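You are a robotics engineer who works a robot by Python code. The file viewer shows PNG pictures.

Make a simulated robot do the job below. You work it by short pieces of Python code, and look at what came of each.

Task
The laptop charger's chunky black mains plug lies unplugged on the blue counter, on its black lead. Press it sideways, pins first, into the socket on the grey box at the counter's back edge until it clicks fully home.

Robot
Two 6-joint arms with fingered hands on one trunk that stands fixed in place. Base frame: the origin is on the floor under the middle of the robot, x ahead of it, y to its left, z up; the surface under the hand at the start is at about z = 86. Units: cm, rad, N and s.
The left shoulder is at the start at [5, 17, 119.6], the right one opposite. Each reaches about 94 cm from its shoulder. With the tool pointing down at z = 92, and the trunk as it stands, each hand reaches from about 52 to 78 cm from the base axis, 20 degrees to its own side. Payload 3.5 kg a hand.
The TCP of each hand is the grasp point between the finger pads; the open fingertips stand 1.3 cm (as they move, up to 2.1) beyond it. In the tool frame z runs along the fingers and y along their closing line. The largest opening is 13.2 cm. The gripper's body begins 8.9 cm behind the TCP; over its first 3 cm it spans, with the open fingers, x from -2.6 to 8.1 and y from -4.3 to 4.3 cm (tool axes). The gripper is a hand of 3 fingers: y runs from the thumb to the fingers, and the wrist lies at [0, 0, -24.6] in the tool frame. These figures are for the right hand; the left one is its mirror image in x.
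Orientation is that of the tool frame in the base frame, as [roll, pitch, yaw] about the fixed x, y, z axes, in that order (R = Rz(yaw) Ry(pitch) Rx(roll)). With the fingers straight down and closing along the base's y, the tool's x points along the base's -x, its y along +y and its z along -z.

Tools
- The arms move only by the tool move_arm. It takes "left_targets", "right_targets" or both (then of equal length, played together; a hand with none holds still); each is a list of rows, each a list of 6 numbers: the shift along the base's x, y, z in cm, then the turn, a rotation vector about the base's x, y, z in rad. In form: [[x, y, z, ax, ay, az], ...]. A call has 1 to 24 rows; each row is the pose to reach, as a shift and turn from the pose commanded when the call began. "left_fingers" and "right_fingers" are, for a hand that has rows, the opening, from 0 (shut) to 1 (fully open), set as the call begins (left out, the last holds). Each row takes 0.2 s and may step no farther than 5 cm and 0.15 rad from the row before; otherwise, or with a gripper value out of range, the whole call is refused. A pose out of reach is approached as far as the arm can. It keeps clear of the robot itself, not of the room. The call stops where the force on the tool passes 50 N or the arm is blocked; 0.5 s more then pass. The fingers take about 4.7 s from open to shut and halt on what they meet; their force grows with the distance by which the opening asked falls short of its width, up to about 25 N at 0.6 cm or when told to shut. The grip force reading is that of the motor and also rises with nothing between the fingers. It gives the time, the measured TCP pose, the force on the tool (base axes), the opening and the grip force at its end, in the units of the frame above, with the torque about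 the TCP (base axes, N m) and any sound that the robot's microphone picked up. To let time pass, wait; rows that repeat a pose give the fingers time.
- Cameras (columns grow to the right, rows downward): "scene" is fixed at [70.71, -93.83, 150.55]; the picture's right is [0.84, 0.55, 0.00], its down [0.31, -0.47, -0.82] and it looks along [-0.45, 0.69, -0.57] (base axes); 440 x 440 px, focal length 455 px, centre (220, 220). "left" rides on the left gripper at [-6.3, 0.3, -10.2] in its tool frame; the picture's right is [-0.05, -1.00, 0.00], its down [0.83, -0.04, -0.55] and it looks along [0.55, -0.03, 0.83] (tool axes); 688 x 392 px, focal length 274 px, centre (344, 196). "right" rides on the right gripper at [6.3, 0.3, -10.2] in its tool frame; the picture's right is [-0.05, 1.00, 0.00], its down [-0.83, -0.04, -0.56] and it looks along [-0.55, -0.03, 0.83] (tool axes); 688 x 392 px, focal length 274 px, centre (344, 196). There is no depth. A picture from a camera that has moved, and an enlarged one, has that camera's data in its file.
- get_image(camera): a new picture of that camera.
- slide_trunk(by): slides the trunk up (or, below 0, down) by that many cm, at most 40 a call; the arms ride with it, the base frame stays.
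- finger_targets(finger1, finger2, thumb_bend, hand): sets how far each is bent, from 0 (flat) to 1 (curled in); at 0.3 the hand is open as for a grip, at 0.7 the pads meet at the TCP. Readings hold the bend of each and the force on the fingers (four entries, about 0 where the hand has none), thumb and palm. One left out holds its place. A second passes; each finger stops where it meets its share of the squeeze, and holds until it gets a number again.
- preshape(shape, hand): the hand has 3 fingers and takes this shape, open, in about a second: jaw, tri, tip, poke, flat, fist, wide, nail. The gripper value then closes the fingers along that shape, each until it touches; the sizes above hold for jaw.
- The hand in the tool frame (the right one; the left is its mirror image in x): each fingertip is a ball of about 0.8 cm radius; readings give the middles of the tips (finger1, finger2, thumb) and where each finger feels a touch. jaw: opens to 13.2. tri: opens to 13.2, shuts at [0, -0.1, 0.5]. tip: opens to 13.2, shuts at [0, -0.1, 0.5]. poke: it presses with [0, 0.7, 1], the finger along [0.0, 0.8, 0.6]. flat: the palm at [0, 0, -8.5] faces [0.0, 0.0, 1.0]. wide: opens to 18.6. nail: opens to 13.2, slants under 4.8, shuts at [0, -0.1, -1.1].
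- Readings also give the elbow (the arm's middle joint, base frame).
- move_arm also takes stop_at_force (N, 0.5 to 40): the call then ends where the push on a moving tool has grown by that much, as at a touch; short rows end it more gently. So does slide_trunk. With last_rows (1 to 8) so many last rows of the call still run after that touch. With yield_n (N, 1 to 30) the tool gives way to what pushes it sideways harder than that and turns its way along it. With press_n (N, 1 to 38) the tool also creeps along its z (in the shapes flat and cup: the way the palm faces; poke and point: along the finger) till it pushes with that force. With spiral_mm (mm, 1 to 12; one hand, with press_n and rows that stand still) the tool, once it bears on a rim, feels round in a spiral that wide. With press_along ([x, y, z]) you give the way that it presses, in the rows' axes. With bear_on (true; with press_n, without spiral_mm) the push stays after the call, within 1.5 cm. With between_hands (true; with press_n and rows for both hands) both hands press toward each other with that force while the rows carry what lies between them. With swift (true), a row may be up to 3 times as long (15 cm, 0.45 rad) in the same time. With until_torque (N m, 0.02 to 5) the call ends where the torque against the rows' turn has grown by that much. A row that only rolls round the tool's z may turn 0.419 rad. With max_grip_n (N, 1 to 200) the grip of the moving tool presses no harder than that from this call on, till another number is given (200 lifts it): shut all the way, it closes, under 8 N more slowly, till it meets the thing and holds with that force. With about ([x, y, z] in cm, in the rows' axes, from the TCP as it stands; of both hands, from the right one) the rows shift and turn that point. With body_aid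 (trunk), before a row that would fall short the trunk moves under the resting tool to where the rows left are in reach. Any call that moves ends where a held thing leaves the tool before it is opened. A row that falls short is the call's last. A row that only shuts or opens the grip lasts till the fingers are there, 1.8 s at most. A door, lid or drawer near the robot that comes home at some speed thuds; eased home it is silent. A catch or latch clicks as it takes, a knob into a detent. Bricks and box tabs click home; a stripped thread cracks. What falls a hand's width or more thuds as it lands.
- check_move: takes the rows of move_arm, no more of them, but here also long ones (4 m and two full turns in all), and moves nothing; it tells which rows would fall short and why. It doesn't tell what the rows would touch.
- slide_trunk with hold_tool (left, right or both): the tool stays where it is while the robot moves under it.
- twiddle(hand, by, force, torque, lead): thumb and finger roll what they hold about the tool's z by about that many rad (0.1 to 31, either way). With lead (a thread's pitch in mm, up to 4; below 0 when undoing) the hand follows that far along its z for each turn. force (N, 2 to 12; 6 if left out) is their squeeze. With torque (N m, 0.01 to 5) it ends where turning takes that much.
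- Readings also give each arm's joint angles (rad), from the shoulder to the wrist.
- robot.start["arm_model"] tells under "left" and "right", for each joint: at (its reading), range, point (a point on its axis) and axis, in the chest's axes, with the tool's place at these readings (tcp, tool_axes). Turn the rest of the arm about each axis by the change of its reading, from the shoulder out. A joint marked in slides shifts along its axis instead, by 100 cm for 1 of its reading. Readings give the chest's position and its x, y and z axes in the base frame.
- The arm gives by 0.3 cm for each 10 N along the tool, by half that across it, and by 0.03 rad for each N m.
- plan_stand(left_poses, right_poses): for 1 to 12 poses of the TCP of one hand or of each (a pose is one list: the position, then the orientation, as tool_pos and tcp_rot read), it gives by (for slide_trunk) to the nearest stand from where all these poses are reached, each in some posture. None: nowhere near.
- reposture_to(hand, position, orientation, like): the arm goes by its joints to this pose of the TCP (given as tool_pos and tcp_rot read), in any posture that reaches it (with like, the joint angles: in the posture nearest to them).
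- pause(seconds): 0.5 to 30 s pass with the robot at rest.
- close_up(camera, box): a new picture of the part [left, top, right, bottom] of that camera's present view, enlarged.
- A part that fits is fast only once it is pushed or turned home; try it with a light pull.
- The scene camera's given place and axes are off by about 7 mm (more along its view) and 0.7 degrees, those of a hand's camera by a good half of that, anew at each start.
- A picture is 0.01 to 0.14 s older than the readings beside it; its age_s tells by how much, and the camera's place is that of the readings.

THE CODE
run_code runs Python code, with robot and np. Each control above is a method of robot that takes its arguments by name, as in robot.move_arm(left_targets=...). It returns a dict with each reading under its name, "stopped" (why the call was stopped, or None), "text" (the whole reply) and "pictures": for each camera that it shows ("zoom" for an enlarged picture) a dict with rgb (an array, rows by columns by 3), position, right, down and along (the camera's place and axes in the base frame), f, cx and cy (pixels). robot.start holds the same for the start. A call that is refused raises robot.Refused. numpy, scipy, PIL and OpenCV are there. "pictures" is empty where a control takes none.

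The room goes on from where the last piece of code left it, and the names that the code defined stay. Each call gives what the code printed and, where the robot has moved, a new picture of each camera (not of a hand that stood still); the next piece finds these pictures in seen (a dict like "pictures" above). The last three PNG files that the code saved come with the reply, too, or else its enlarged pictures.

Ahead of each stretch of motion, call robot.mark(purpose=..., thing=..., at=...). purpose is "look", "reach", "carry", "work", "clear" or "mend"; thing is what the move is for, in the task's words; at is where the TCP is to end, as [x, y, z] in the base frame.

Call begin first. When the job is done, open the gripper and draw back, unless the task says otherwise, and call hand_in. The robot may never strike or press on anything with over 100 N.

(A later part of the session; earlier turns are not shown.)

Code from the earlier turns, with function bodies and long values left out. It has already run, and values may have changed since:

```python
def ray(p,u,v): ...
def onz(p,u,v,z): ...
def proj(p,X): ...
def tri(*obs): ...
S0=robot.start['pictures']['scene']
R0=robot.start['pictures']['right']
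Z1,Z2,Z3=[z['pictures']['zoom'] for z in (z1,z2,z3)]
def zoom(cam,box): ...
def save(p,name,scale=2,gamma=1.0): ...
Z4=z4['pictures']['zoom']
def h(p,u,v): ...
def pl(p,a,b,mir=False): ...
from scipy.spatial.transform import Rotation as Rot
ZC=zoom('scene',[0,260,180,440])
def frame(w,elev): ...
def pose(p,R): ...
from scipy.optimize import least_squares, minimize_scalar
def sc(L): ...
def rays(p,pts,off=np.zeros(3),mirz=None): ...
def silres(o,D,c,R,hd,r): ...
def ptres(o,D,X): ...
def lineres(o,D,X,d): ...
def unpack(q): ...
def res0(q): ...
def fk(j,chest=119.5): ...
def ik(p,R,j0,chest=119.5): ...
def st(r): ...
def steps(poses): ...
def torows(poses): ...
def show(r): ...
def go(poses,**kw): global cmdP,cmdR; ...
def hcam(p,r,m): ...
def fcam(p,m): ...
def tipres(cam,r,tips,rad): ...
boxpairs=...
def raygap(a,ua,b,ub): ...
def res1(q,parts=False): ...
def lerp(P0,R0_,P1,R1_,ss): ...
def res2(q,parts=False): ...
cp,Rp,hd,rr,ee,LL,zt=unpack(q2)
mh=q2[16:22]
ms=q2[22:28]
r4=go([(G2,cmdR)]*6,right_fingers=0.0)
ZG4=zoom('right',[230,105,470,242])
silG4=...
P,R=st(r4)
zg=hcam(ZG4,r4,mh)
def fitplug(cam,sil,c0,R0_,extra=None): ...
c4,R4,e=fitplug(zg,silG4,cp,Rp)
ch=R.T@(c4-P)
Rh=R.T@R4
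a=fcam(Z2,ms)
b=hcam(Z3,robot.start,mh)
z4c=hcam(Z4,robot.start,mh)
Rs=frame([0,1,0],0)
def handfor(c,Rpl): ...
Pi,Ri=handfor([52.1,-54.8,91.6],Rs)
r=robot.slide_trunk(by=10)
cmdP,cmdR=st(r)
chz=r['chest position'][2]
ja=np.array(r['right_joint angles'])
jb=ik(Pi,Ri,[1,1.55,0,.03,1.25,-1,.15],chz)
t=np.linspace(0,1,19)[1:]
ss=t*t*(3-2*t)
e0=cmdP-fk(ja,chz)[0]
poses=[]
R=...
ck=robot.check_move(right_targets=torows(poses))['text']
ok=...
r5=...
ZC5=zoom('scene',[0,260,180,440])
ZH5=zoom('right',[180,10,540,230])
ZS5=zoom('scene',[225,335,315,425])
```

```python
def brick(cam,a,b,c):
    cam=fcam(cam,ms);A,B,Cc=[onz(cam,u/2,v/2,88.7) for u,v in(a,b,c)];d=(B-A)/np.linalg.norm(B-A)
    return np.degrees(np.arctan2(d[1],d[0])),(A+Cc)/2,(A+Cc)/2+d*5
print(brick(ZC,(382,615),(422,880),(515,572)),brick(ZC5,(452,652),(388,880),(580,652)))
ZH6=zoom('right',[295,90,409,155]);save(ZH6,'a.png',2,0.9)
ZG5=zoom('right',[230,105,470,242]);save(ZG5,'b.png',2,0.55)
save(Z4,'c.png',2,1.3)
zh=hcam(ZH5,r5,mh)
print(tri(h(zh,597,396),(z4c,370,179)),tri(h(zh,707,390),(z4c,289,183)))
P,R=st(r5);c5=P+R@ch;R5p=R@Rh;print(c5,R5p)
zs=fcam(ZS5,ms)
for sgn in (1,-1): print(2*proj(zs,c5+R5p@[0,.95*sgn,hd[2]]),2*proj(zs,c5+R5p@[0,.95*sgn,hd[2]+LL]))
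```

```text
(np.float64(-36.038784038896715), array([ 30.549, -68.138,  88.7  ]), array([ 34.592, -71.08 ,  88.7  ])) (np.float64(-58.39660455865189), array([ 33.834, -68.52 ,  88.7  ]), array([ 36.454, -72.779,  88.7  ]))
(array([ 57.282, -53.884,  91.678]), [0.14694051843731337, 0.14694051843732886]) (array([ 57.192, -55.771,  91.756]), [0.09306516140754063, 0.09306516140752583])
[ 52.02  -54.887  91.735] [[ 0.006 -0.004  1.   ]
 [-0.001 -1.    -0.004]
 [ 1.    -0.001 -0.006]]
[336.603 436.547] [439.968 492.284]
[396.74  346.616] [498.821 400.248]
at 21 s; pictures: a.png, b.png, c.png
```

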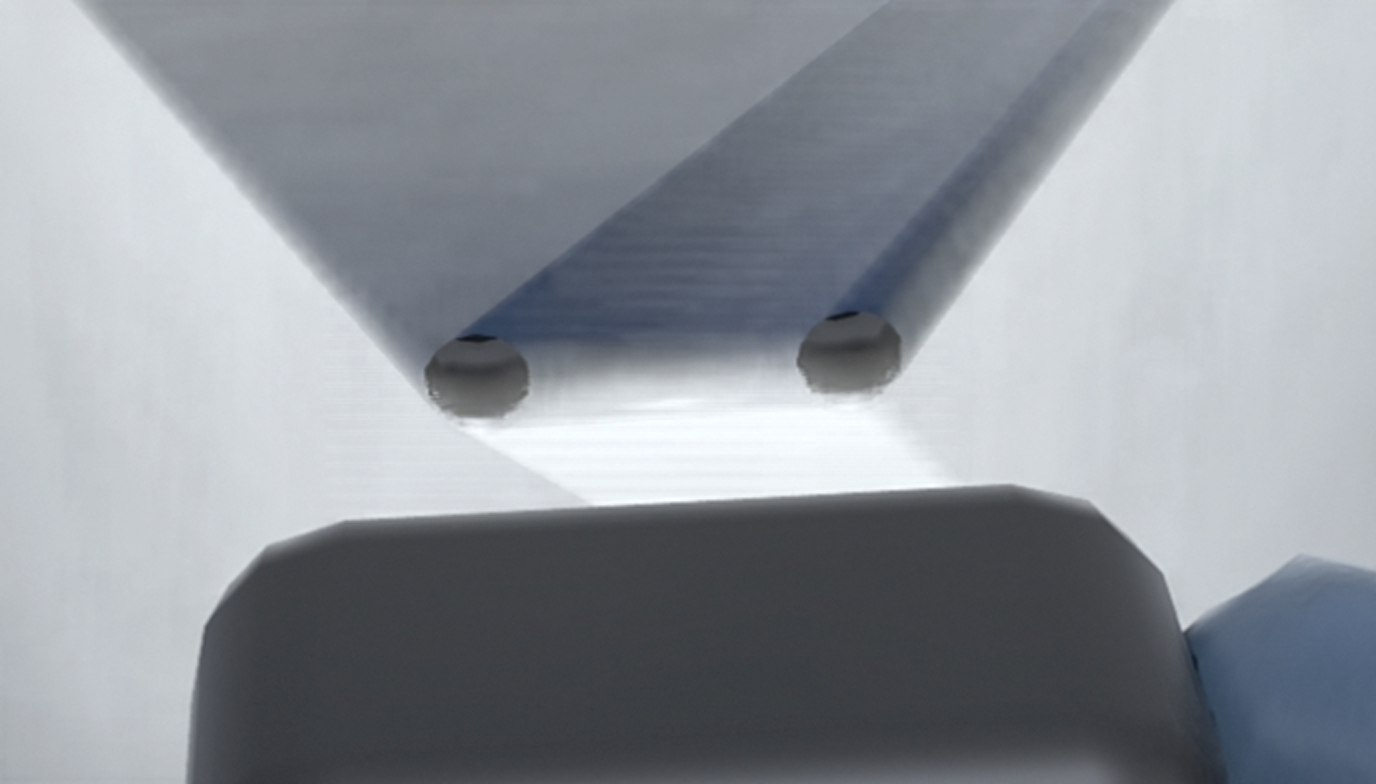

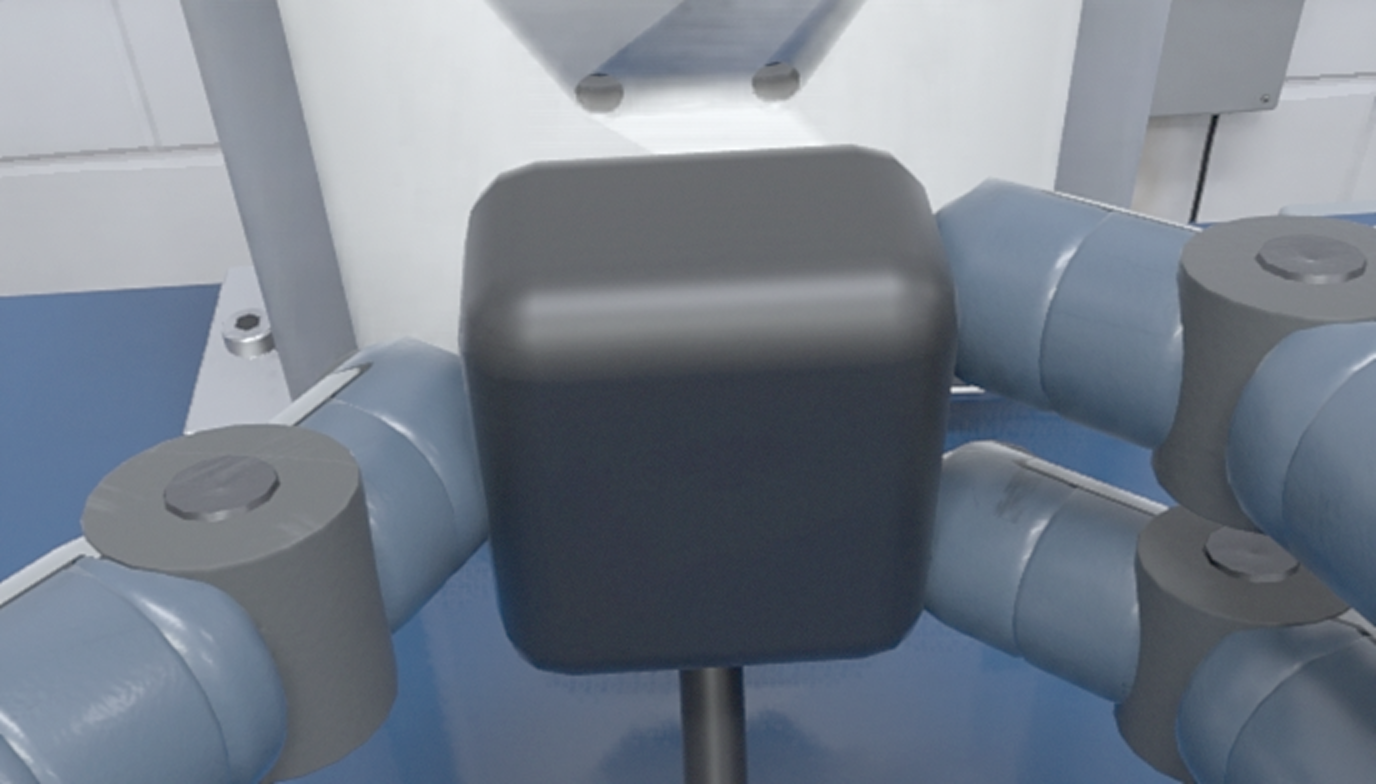

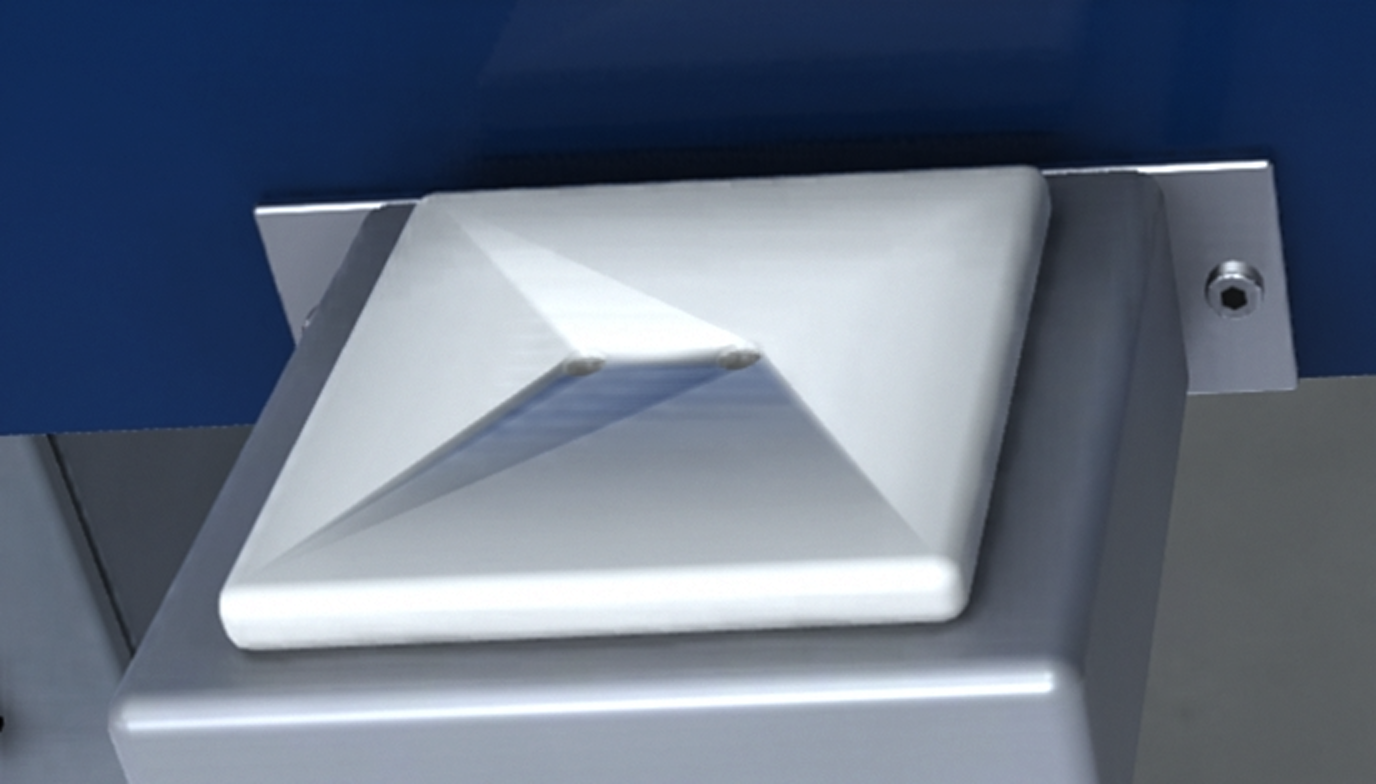

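```python
plH=sc([(375,131),(500,123),(650,113),(800,104),(910,97),(930,125),(915,225),(900,335),(884,440),(356,160),(380,265),(410,400),(440,535)])
plS=sc([(770,187),(700,300),(620,430),(560,528),(524,590),(518,640),(505,760),(492,870),(783,183),(805,191)])
pl0=sc([(440,193),(600,186),(800,177),(1020,166),(418,205),(350,340),(280,478),(222,595),(245,649),(500,639),(700,630),(945,620),(1050,205),(1010,400),(970,595)])
pgS=sc([(300,184),(282,192),(250,233),(215,287),(193,325),(189,355),(325,188),(365,210),(400,232),(411,262),(408,310),(400,385),(322,508),(300,523),(278,520),(255,508)])
silG5=sc([(499,173),(534,161),(650,154),(760,149),(855,144),(892,153),(924,185),(943,240),(955,290),(957,335),(945,450),(932,560),(923,614),(902,644),(865,656),(760,663),(660,670),(580,674),(543,669),(513,641),(500,590),(480,475),(461,365),(459,320),(466,250),(475,203)])
def res5(x,parts=False):
    c=c5+x[:3];Rr=Rot.from_rotvec(x[3:6]).as_matrix()@R5p
    H=x[6:9];Rk=Rot.from_rotvec([0,0,x[9]]).as_matrix();ph=x[10:13];pr=x[13];pc=H+Rk@[ph[0],0,0]
    m=mh+x[14:20];oS=x[20:23];o0=x[23:26];Lp=x[26]
    zs=fcam(ZS5,ms+np.r_[oS,0,0,0]);zh=hcam(ZH5,r5,m);z6=hcam(ZH6,r5,m);zg=hcam(ZG5,r5,m);z0=hcam(Z4,robot.start,m)
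    out=[silres(*rays(zg,silG5),c,Rr,hd,rr)/.015,silres(*rays(zs,pgS),c,Rr,hd,rr)/.04,
         silres(*rays(zh,plH),pc,Rk,ph,pr)/.025,silres(*rays(zs,plS),pc,Rk,ph,pr)/.04,silres(*rays(z0,pl0,o0),pc,Rk,ph,pr)/.04]
    pp=[]
    for uv,X in[((496,396),[0,-.95,hd[2]+Lp]),((439,488),[0,.95,hd[2]+Lp]),((395,346),[0,-.95,hd[2]]),((336,437),[0,.95,hd[2]])]:
        o,D=rays(zs,sc([uv]));pp.append(ptres(o,D[0],c+Rr@X)/.04)
    for cam,off,uv,sg,sd in[(z6,0,(477,377),1,.01),(z6,0,(849,353),-1,.01),(z0,o0,(739,356),1,.03),(z0,o0,(581,363),-1,.03)]:
        o,D=rays(cam,sc([uv]),off);pp.append(ptres(o,D[0],H+Rk@[0,.95*sg,0])/sd)
    out+=[np.concatenate(pp),np.r_[x[14:17]/.07,x[17:20]/.004,oS/.3,o0/.15,x[:3]/.2]]
    return out if parts else np.concatenate(out)
s=least_squares(res5,np.r_[np.zeros(6),57.25,-54.83,91.7,0,.45,4.2,4.2,.3,np.zeros(12),1.76]);x5=s.x
print(x5,[round(float(np.sqrt(np.mean(a**2))),2) for a in res5(x5,True)])
c5f=c5+x5[:3];R5f=Rot.from_rotvec(x5[3:6]).as_matrix()@R5p;Hs=x5[6:9]
tip=c5f+R5f@[0,0,hd[2]+x5[26]];print('tip',tip,'hole',Hs,'diff',Hs-tip,'tilt deg',np.degrees(Rot.from_matrix(Rot.from_rotvec([0,0,x5[9]]).as_matrix()@Rs@R5f.T).as_rotvec()))
Cv=np.linalg.inv(s.jac.T@s.jac);print(np.sqrt(np.diag(Cv[:3,:3]+Cv[6:9,6:9]-2*Cv[:3,6:9])))
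print(cmdP-st(r5)[0],Rot.from_matrix(cmdR@st(r5)[1].T).as_rotvec())
```

```text
[ -0.141   0.106   0.062   0.005   0.014   0.009  57.517 -54.905  91.553
   0.001   0.469   4.2     4.154   0.347  -0.043  -0.001  -0.005   0.002
  -0.002   0.001  -0.097   0.073   0.07    0.089  -0.04    0.062   1.735] [0.52, 0.48, 0.59, 0.35, 0.32, 0.41, 0.41]
tip [ 54.789 -54.766  91.739] hole [ 57.517 -54.905  91.553] diff [ 2.728 -0.138 -0.186] tilt deg [-0.344 -1.136 -0.233]
[0.026 0.016 0.02 ]
[ 0.08   0.084 -0.139] [-0.001 -0.006  0.004]
at 21 s; pictures: none, as the robot has not moved
```

```python
P,R=st(r5);ch=R.T@(c5f-P);Rh=R.T@R5f;LL=x5[26];mh5=mh+x5[14:20];ms5=ms+np.r_[x5[20:23],0,0,0]
Pn,Rn=handfor(Hs-[hd[2]+LL+0.35,0,0],Rs);print(Pn)
robot.mark(purpose='carry',thing='mains plug',at=[float(v) for v in Pn])
r6=go(lerp(cmdP,cmdR,Pn,Rn,[.2,.45,.7,.9,1]),stop_at_force=5)
P,R=st(r6);print('tip-hole',P+R@(ch+Rh@[0,0,hd[2]+LL])-Hs,np.degrees(Rot.from_matrix(Rs@(R@Rh).T).as_rotvec()))
ZH7=zoom('right',[180,10,540,230]);save(ZH7,'b.png',2,0.8)
ZS7=zoom('scene',[225,335,315,425]);save(ZS7,'c.png',2,0.7)
```

```text
[ 53.687 -55.06   91.546]
stopped: None
t: 22.1
right_tool_pos: [53.69, -54.88, 91.74]
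right_tcp_rot: [3.081, -1.386, 0.025]
right_contact_force: [-1.2, 0.3, -0.2]
right_ft_torque: [0.02, 0.06, -0.04]
right_gripper_width: 3.29
right_grip_force: 25.2
right_shape: jaw
right_bend: [0.61, 0.61, 0.61]
right_finger forces: [11.3, 12.1, 0.1, 0.0, 23.6, 0.1]
right_fingertips: [[1.17, 2.35, 0.49], [-1.13, 2.42, 0.41], [0.0, -2.25, 0.31]]
right_touch: [[1.19, 1.92, 0.38], [-1.1, 1.79, 0.42], [-0.02, -1.75, 0.43]]
right_joint angles: [0.986, 1.522, 0.0, 0.024, 1.379, -0.951, 0.059]
right_elbow: [24.18, -45.63, 96.64]
right joints allow a turn about the tool's z of: [2.967, -2.967]
trunk travel left (down, up): [-47.1, 23.9]
chest position: [-0.08, -0.1, 98.5]
tip-hole [-0.346  0.169  0.174] [ 0.093 -0.33   0.185]
at 22 s; pictures: scene, right, b.png, c.png
```

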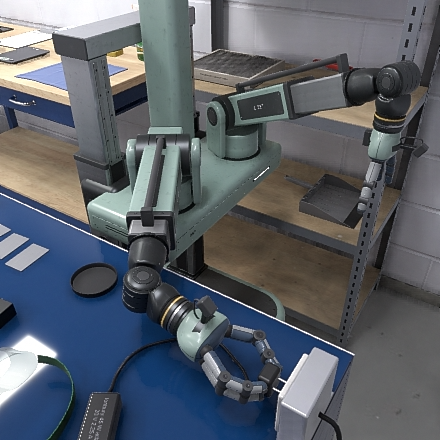

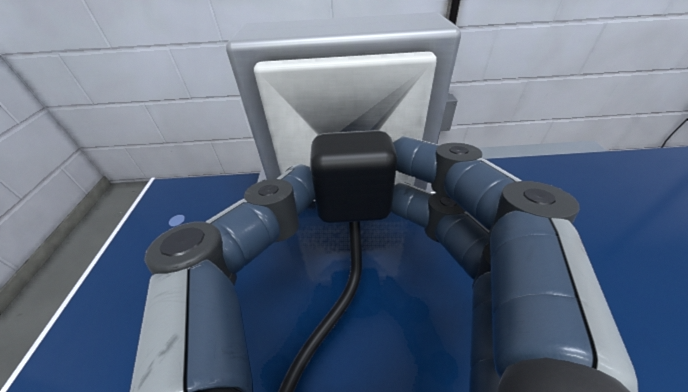

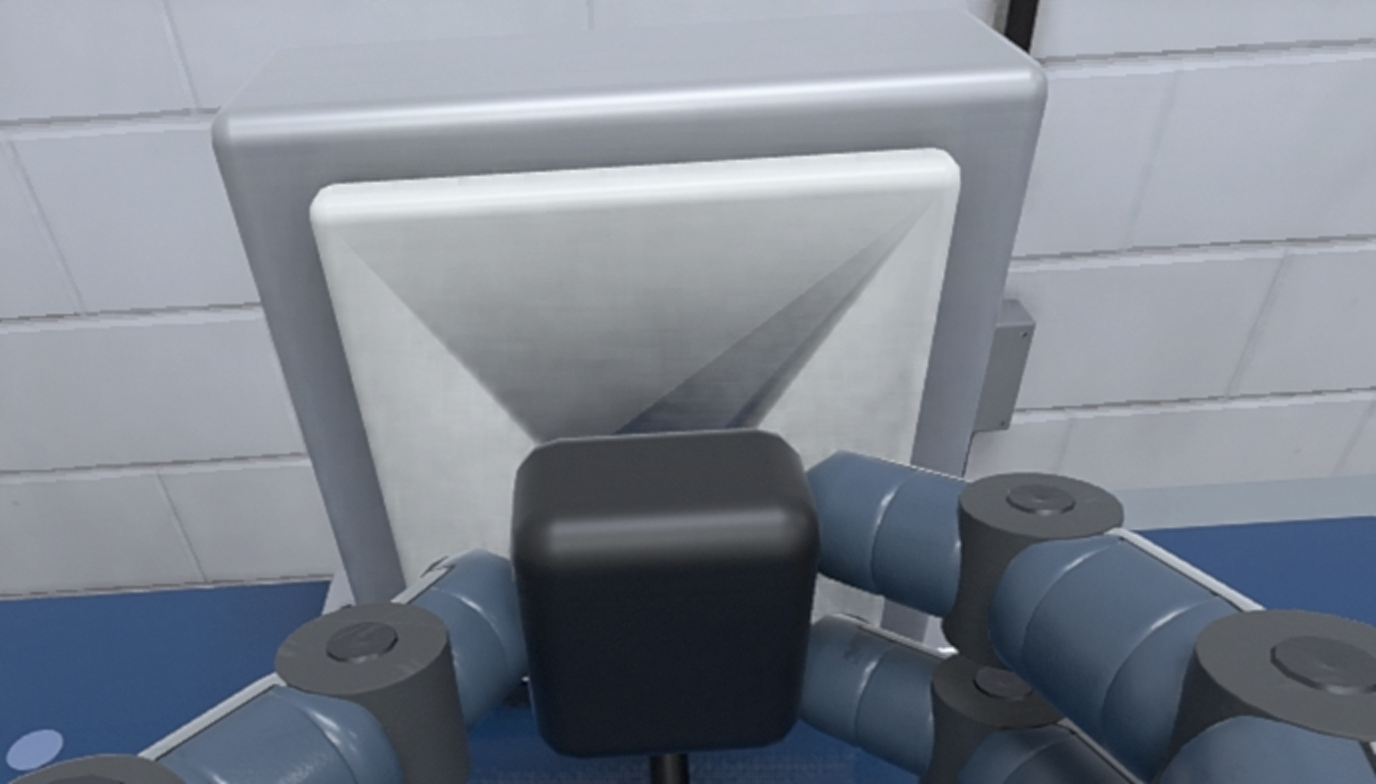

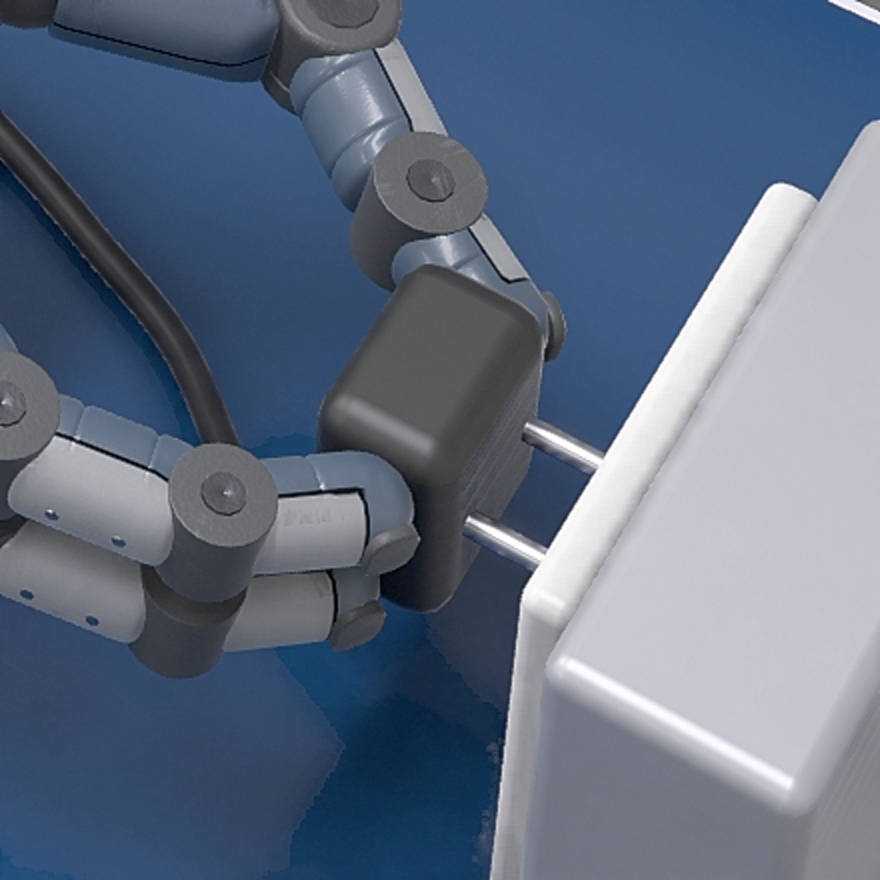

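```python
plH7=sc([(332,184),(500,174),(650,165),(800,156),(938,148),(960,180),(945,270),(928,365),(912,455),(310,215),(335,320),(365,440),(400,580)])
ph=x5[10:13];pr=x5[13]
P,R=st(r6);c6=P+R@ch;R6=R@Rh
def f(d):
    zh=hcam(ZH7,r6,mh5);zs=fcam(ZS7,ms5)
    out=[silres(*rays(zh,plH7,d),Hs+[ph[0],0,0],np.eye(3),ph,pr)/.025]
    for uv,X in[((526,431),[0,-.95,hd[2]]),((468,524),[0,.95,hd[2]])]:
        o,D=rays(zs,sc([uv]));out.append(ptres(o,D[0],c6+d+R6@X)/.03)
    return np.concatenate(out)
s=least_squares(f,np.zeros(3));print(s.x,np.std(s.fun));err=c6+s.x+R6@[0,0,hd[2]+LL]-Hs;print(err)
```

```text
[ 0.034  0.012 -0.076] 2.746127386002314
[-0.313  0.181  0.099]
at 22 s; pictures: none, as the robot has not moved
```

```python
def f(x):
    d=x[:3];dR=Rot.from_rotvec(x[3:]).as_matrix()
    zh=hcam(ZH7,r6,mh5);zh['position']=c6+d+dR@(zh['position']-c6)
    for k in('right','down','along'):zh[k]=dR@zh[k]
    zs=fcam(ZS7,ms5)
    out=[silres(*rays(zh,plH7),Hs+[ph[0],0,0],np.eye(3),ph,pr)/.025,x[3:]/.01]
    for uv,X in[((526,431),[0,-.95,hd[2]]),((468,524),[0,.95,hd[2]])]:
        o,D=rays(zs,sc([uv]));out.append(ptres(o,D[0],c6+d+dR@R6@X)/.03)
    return np.concatenate(out)
s=least_squares(f,np.zeros(6));err2=c6+s.x[:3]+Rot.from_rotvec(s.x[3:]).as_matrix()@R6@[0,0,hd[2]+LL]-Hs;print(s.x,np.std(s.fun),err2)
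e=err2 if np.std(s.fun)<1.2 else (err+err2)/2
dy,dz=-e[1],-e[2]
robot.mark(purpose='work',thing='mains plug',at=[55.8,-55.05,91.6])
r7=go([(cmdP+[dx,dy,dz],cmdR) for dx in (0.05,0.15,0.35,0.55,0.75,0.95)],stop_at_force=8)
P,R=st(r7);print('tip-hole',P+R@(ch+Rh@[0,0,hd[2]+LL])-Hs)
ZS8=zoom('scene',[225,335,315,425]);save(ZS8,'c.png',2,0.7)
```

```text
[ 0.031 -0.185 -0.097  0.001 -0.013  0.047] 1.8546062243450483 [-0.318  0.122  0.117]
stopped: None
t: 23.6
right_tool_pos: [54.44, -55.12, 91.53]
right_tcp_rot: [3.08, -1.386, 0.028]
right_contact_force: [-5.3, 3.0, -0.2]
right_ft_torque: [0.0, 0.1, 0.08]
right_gripper_width: 3.26
right_grip_force: 24.9
right_shape: jaw
right_bend: [0.61, 0.61, 0.6]
right_finger forces: [11.1, 11.9, 0.0, 0.0, 25.6, 0.1]
right_fingertips: [[1.17, 2.35, 0.49], [-1.26, 2.37, 0.41], [0.0, -2.25, 0.31]]
right_touch: [[1.21, 1.76, 0.46], [-1.19, 1.82, 0.4], [-0.04, -1.77, 0.33]]
right_joint angles: [0.972, 1.518, 0.0, 0.031, 1.379, -0.939, 0.059]
right_elbow: [24.76, -45.95, 96.61]
right joints allow a turn about the tool's z of: [2.967, -2.967]
trunk travel left (down, up): [-47.1, 23.9]
chest position: [-0.12, -0.08, 98.49]
tip-hole [ 0.403 -0.064 -0.036]
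at 24 s; pictures: scene, right, c.png
```

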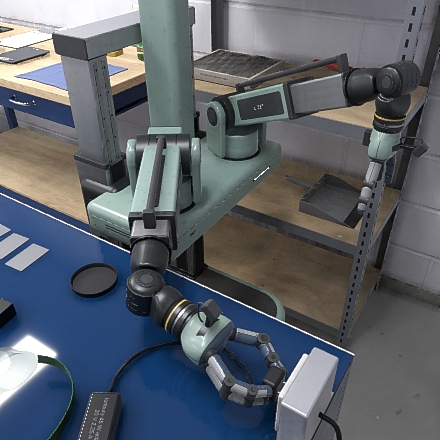

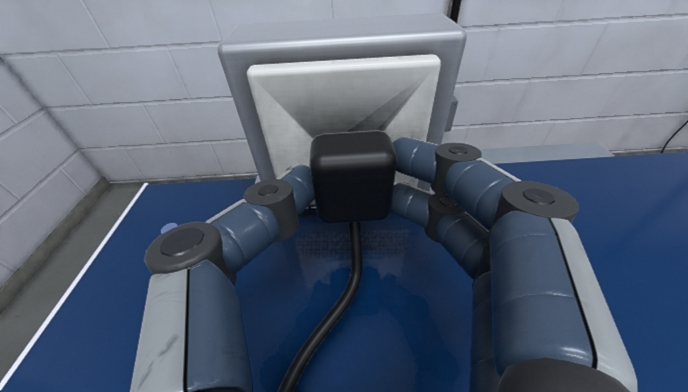

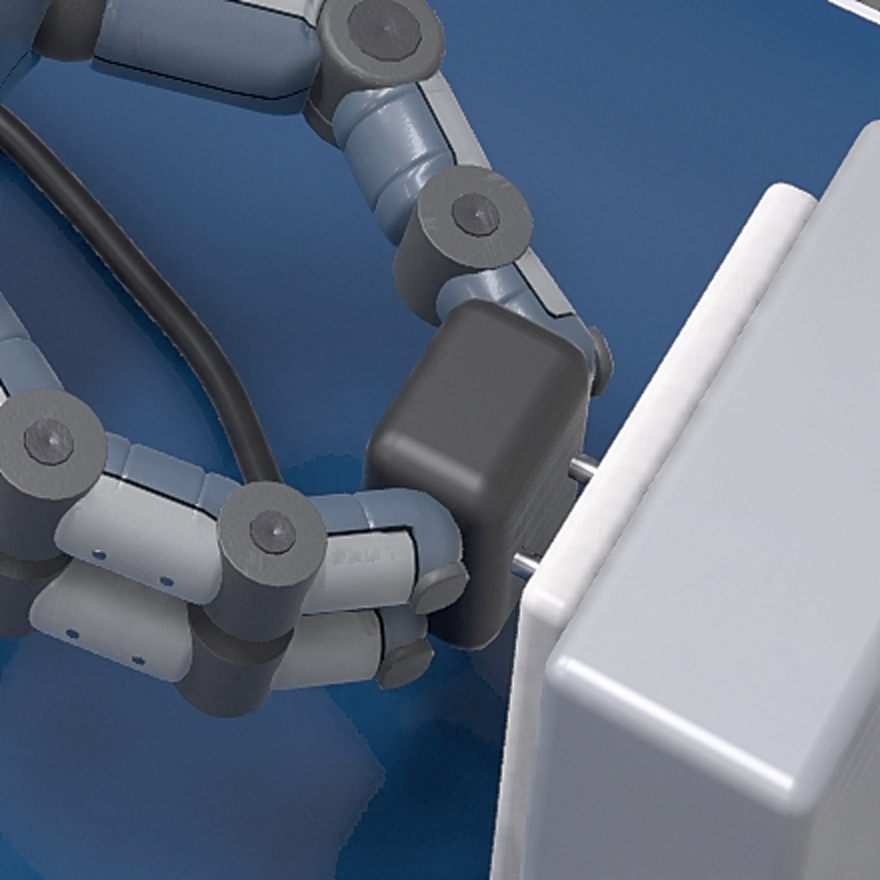

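```python
r8=go([(cmdP+[dx,0.08,0],cmdR) for dx in np.arange(0.15,2.11,0.15)],stop_at_force=25)
P,R=st(r8);print('face-plate',P+R@(ch+Rh@[0,0,hd[2]])-Hs)
ZH9=zoom('right',[180,10,540,230]);save(ZH9,'b.png',2,0.7)
ZS9=zoom('scene',[225,335,315,425]);save(ZS9,'c.png',2,0.7)
```

```text
stopped: None
t: 26.7
right_tool_pos: [55.9, -55.11, 91.55]
right_tcp_rot: [3.098, -1.388, 0.009]
right_contact_force: [-20.0, 3.9, -4.4]
right_ft_torque: [-0.06, 0.08, 0.0]
right_gripper_width: 3.35
right_grip_force: 24.7
right_shape: jaw
right_bend: [0.61, 0.61, 0.6]
right_finger forces: [11.9, 13.1, 0.1, 0.0, 29.3, 0.1]
right_fingertips: [[1.21, 2.3, 0.38], [-1.26, 2.37, 0.41], [0.0, -2.25, 0.31]]
right_touch: [[1.25, 1.77, 0.43], [-1.1, 1.85, 0.41], [0.0, -1.83, 0.23]]
right_joint angles: [0.946, 1.518, 0.0, 0.038, 1.379, -0.913, 0.068]
right_elbow: [25.94, -46.01, 96.62]
right joints allow a turn about the tool's z of: [2.793, -2.967]
trunk travel left (down, up): [-47.1, 23.9]
chest position: [-0.18, -0.09, 98.53]
heard: snap
face-plate [ 0.128 -0.054 -0.002]
at 27 s; pictures: scene, right, b.png, c.png
```

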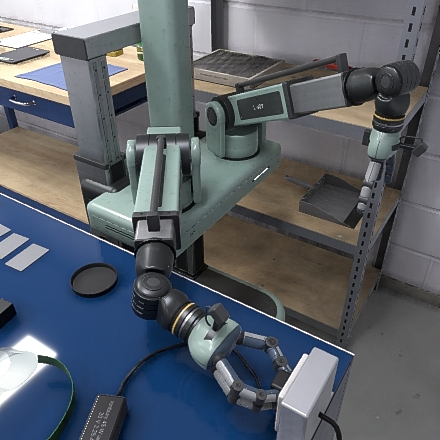

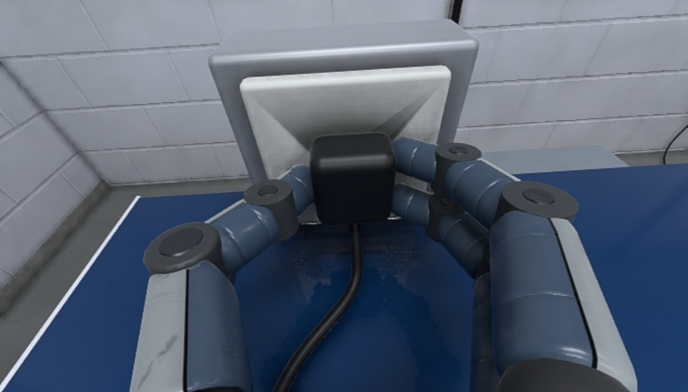

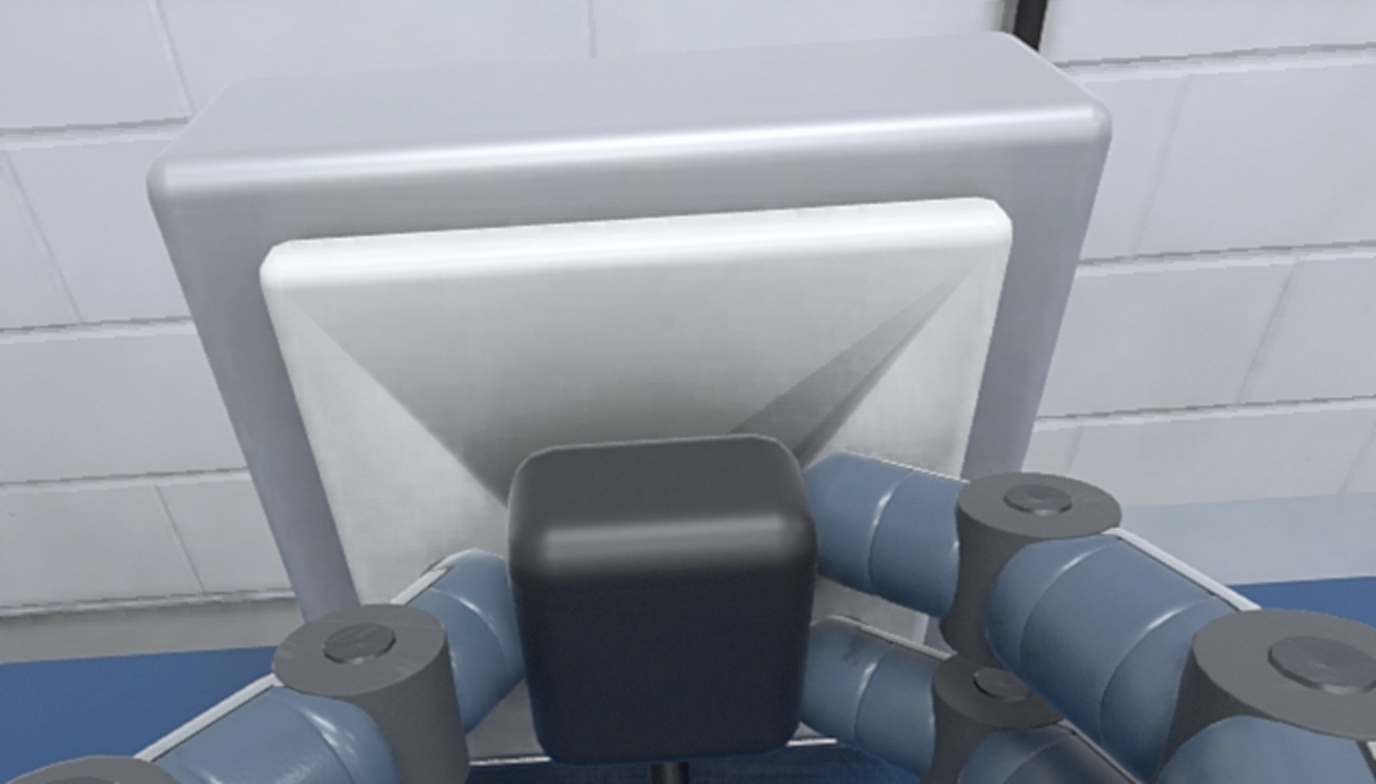

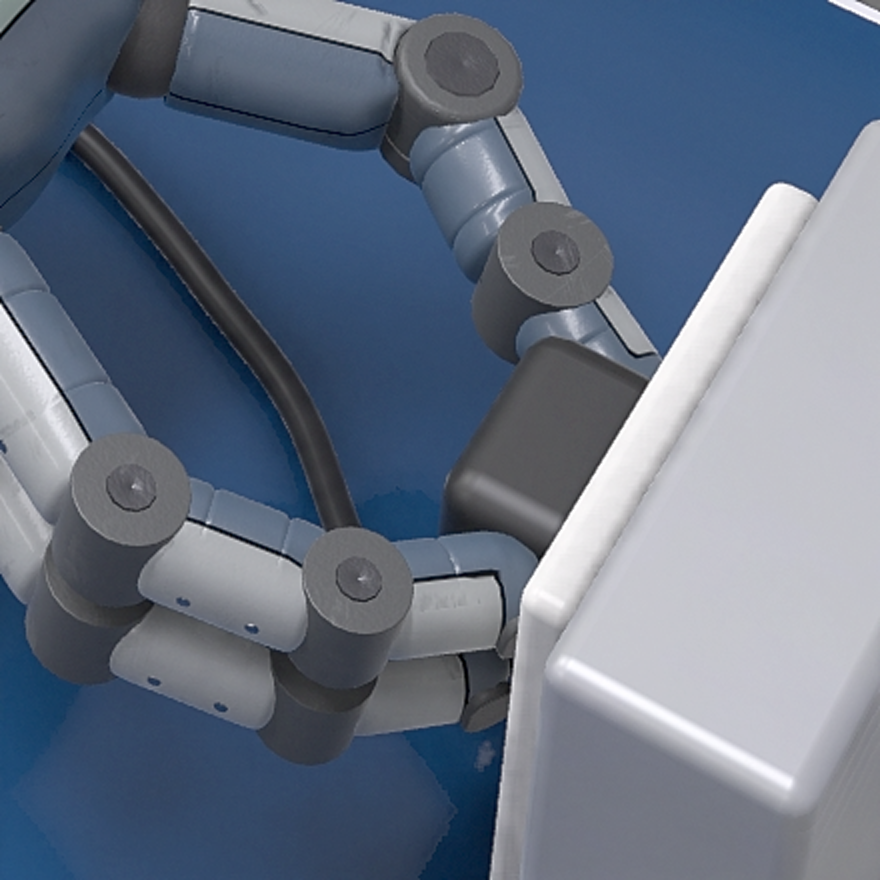

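```python
print(cmdP)
robot.mark(purpose='work',thing='mains plug',at=[55.75,-55.1,91.55])
r9=go([(cmdP+[dx,0.05,0],cmdR) for dx in (-0.25,-0.5,-0.7,-0.85,-0.85,-0.85)])
P,R=st(r9);print('face-plate',P+R@(ch+Rh@[0,0,hd[2]])-Hs)
ZS10=zoom('scene',[225,335,315,425]);save(ZS10,'c.png',2,0.7)
ZC10=zoom('scene',[0,260,180,440]);save(ZC10,'a.png',2,0.8)
```

```text
[ 56.737 -55.132  91.438]
stopped: None
t: 28.1
right_tool_pos: [55.77, -55.02, 91.48]
right_tcp_rot: [3.096, -1.391, 0.009]
right_contact_force: [-2.6, 0.7, -0.4]
right_mean force: [-3.02, 0.29, -0.47]
right_ft_torque: [-0.07, 0.02, -0.07]
right_gripper_width: 3.31
right_grip_force: 24.5
right_shape: jaw
right_bend: [0.61, 0.61, 0.6]
right_finger forces: [11.4, 12.7, 0.0, 0.1, 24.8, 0.0]
right_fingertips: [[1.14, 2.42, 0.47], [-1.22, 2.42, 0.44], [0.0, -2.25, 0.31]]
right_touch: [[1.23, 1.89, 0.35], [-1.18, 1.83, 0.44], [-0.04, -1.74, 0.29]]
right_joint angles: [0.949, 1.517, 0.0, 0.037, 1.384, -0.915, 0.063]
right_elbow: [25.97, -45.74, 96.6]
right joints allow a turn about the tool's z of: [2.967, -2.967]
trunk travel left (down, up): [-47.1, 23.9]
chest position: [0.01, 0.02, 98.49]
face-plate [-0.001  0.033 -0.067]
at 28 s; pictures: scene, c.png, a.png
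```

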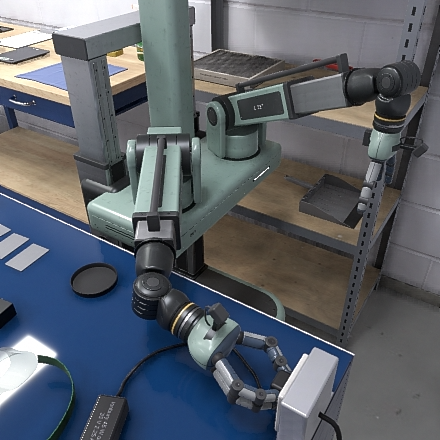

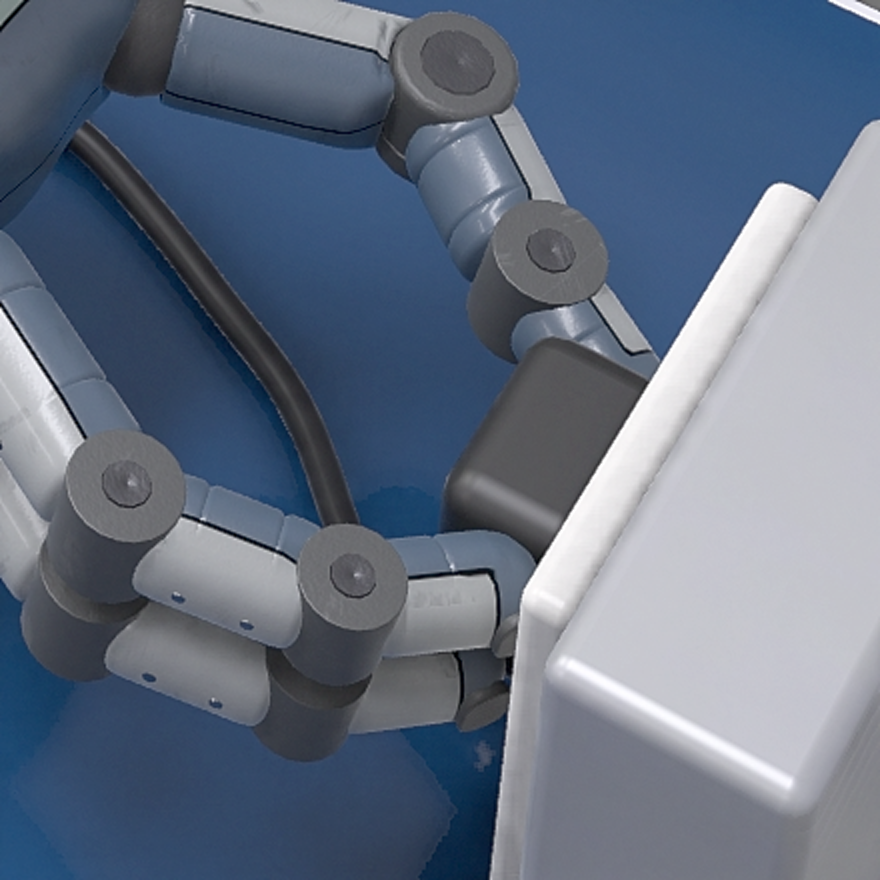

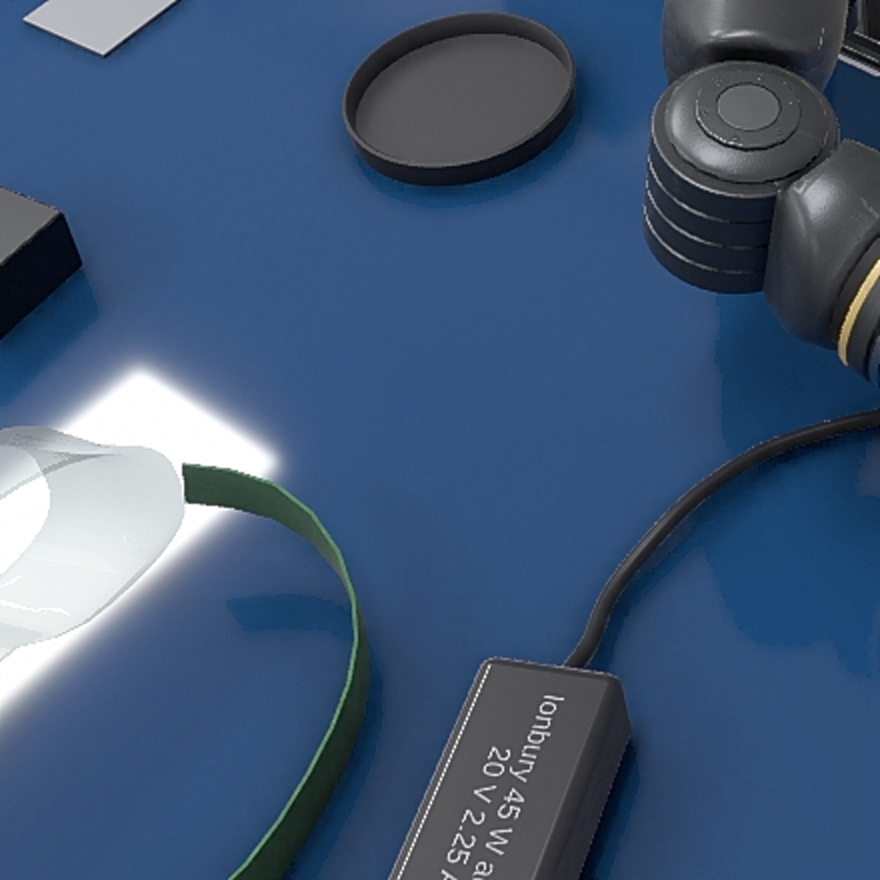

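```python
r10=go([(cmdP+[dx,0,0],cmdR) for dx in (-0.2,-0.35,-0.35,-0.35)])
P,R=st(r10);print('face-plate',P+R@(ch+Rh@[0,0,hd[2]])-Hs)
ZS11=zoom('scene',[225,335,315,425]);save(ZS11,'c.png',2,0.7)
print(brick(ZC,(382,615),(422,880),(515,572)),brick(ZC10,(490,662),(395,880),(617,678)))
```

```text
stopped: None
t: 29.0
right_tool_pos: [55.73, -55.02, 91.47]
right_tcp_rot: [3.096, -1.391, 0.009]
right_contact_force: [2.9, 0.5, -0.1]
right_mean force: [2.36, 0.6, 0.49]
right_ft_torque: [-0.04, 0.04, -0.03]
right_gripper_width: 3.29
right_grip_force: 24.9
right_shape: jaw
right_bend: [0.61, 0.61, 0.6]
right_finger forces: [10.8, 11.9, 0.0, 0.0, 23.3, 0.0]
right_fingertips: [[1.14, 2.42, 0.47], [-1.22, 2.42, 0.44], [0.0, -2.25, 0.31]]
right_touch: [[1.22, 1.88, 0.47], [-1.09, 1.84, 0.35], [0.05, -1.69, 0.24]]
right_joint angles: [0.951, 1.517, 0.0, 0.037, 1.386, -0.916, 0.061]
right_elbow: [25.85, -45.91, 96.42]
right joints allow a turn about the tool's z of: [2.967, -2.967]
trunk travel left (down, up): [-47.1, 23.9]
chest position: [0.04, 0.02, 98.49]
face-plate [-0.041  0.033 -0.077]
(np.float64(-36.038784038896715), array([ 30.549, -68.138,  88.7  ]), array([ 34.592, -71.08 ,  88.7  ])) (np.float64(-67.11363465701437), array([ 35.244, -68.355,  88.7  ]), array([ 37.188, -72.961,  88.7  ]))
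at 29 s; pictures: scene, c.png
```

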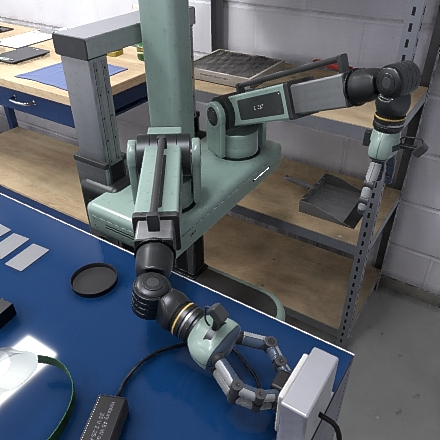

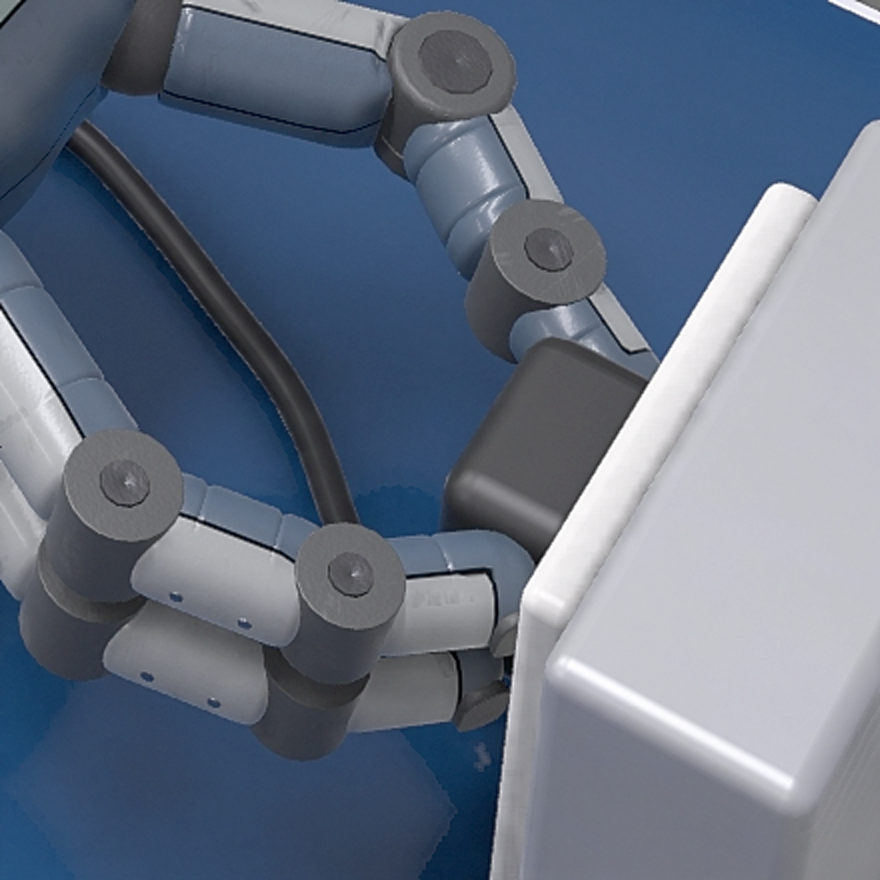

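```python
save(R0['rgb'][0:130,0:200],'a.png',6,0.6)
r0c=hcam(R0,robot.start,mh5);zc=fcam(ZC,ms);zc10=fcam(ZC10,ms)
for z in (88.4,88.8,89.2):
    print(z,'DC end',onz(r0c,68,63,z),onz(r0c,107,84,z),'| scene label end',onz(zc,443/2,878/2,z),onz(zc,563/2,845/2,z),'mains end',onz(zc,382/2,608/2,z),onz(zc,517/2,570/2,z))
print('strap',[onz(zc10,u/2,v/2,86) for u,v in[(368,680),(350,760),(300,840),(265,880)]])
```

```text
88.4 DC end [ 37.269 -75.653  88.4  ] [ 39.767 -72.337  88.4  ] | scene label end [ 37.066 -74.788  88.4  ] [ 39.259 -72.224  88.4  ] mains end [ 28.952 -69.545  88.4  ] [ 31.56  -66.217  88.4  ]
88.8 DC end [ 37.234 -75.284  88.8  ] [ 39.703 -72.006  88.8  ] | scene label end [ 37.286 -74.909  88.8  ] [ 39.465 -72.361  88.8  ] mains end [ 29.225 -69.7    88.8  ] [ 31.816 -66.394  88.8  ]
89.2 DC end [ 37.199 -74.914  89.2  ] [ 39.64  -71.674  89.2  ] | scene label end [ 37.506 -75.03   89.2  ] [ 39.671 -72.499  89.2  ] mains end [ 29.497 -69.855  89.2  ] [ 32.072 -66.57   89.2  ]
strap [array([ 28.928, -70.709,  86.   ]), array([ 30.551, -72.935,  86.   ]), array([ 31.264, -75.543,  86.   ]), array([ 31.355, -76.948,  86.   ])]
at 29 s; pictures: a.png
```

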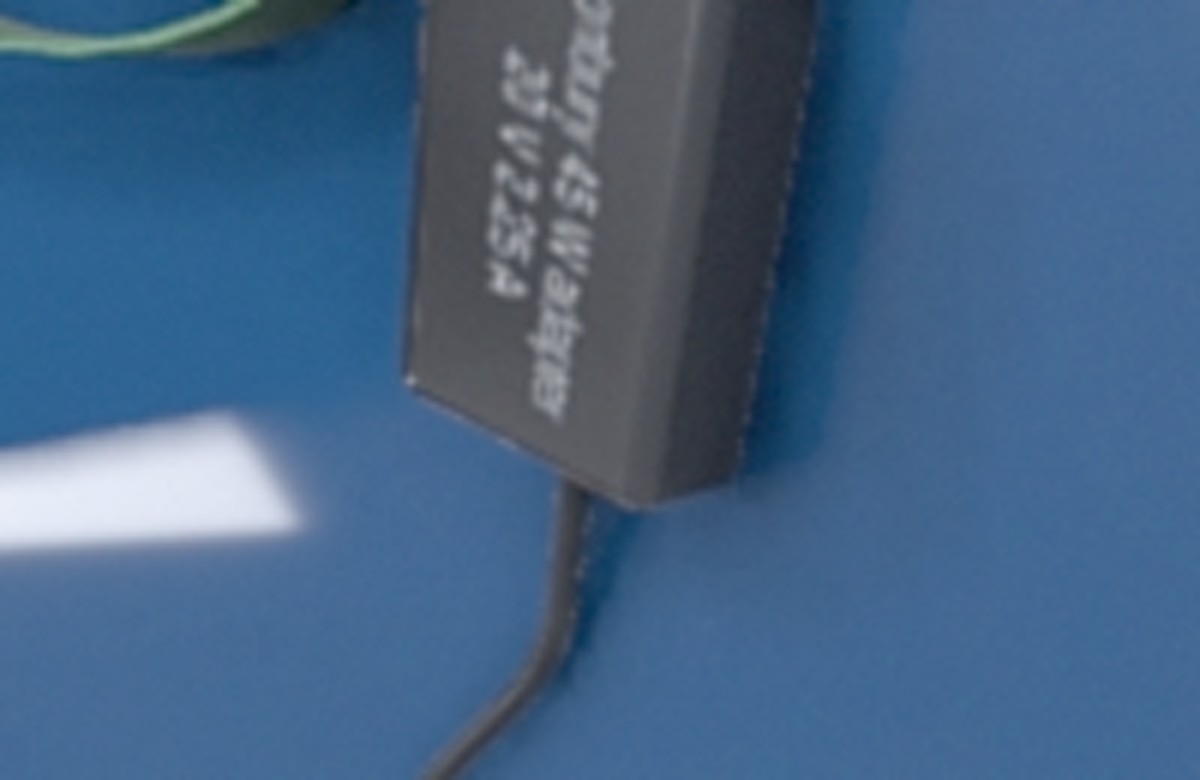

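```python
P0=cmdP.copy();Rb=frame([0.1,1,0],np.radians(30));Pb=np.array([49.5,-56.5,95.0])
poses=[(P0+[0.1,0,0],cmdR)]*3+lerp(P0,cmdR,P0+[-2.5,0,.4],cmdR,[.15,.5,1])+lerp(P0+[-2.5,0,.4],cmdR,Pb,Rb,[.3,.6,.85,1])
ck=robot.check_move(right_targets=torows(poses))['text'];print(ck,steps(poses))
if ck.startswith('every'):
    robot.mark(purpose='clear',thing='mains plug',at=[float(v) for v in Pb])
    r11=go(poses,right_fingers=0.48)
    ZS12=zoom('scene',[225,335,315,425]);save(ZS12,'c.png',2,0.7)
    ZH12=zoom('right',[180,10,540,230]);save(ZH12,'b.png',2,0.7)
    ZC12=zoom('scene',[0,260,180,440]);save(ZC12,'a.png',2,0.8)
```

```text
every row is in reach
right fingertips at the last pose, as now bent (base frame): [[50.3, -58.9, 95.9], [49.0, -58.8, 93.9], [50.0, -54.2, 95.0]] (np.float64(1.4855112573912495), 0.10556712094311213)
stopped: None
t: 31.6
right_tool_pos: [49.41, -56.37, 95.25]
right_tcp_rot: [-3.137, -1.048, -0.108]
right_contact_force: [1.4, 0.3, -0.1]
right_ft_torque: [0.0, 0.01, -0.01]
right_gripper_width: 6.23
right_grip_force: 0.1
right_shape: jaw
right_bend: [0.51, 0.51, 0.51]
right_finger forces: [0.0, 0.0, 0.0, 0.1, 0.0, 0.0]
right_fingertips: [[1.15, 3.88, 0.5], [-1.19, 3.9, 0.47], [0.03, -4.02, 0.44]]
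right_joint angles: [1.012, 1.773, 0.0, 0.028, 0.853, -1.136, 0.553]
right_elbow: [23.05, -45.86, 105.44]
right joints allow a turn about the tool's z of: [2.443, -3.491]
trunk travel left (down, up): [-47.1, 23.9]
chest position: [0.01, 0.01, 98.49]
at 32 s; pictures: scene, right, c.png, b.png, a.png
```

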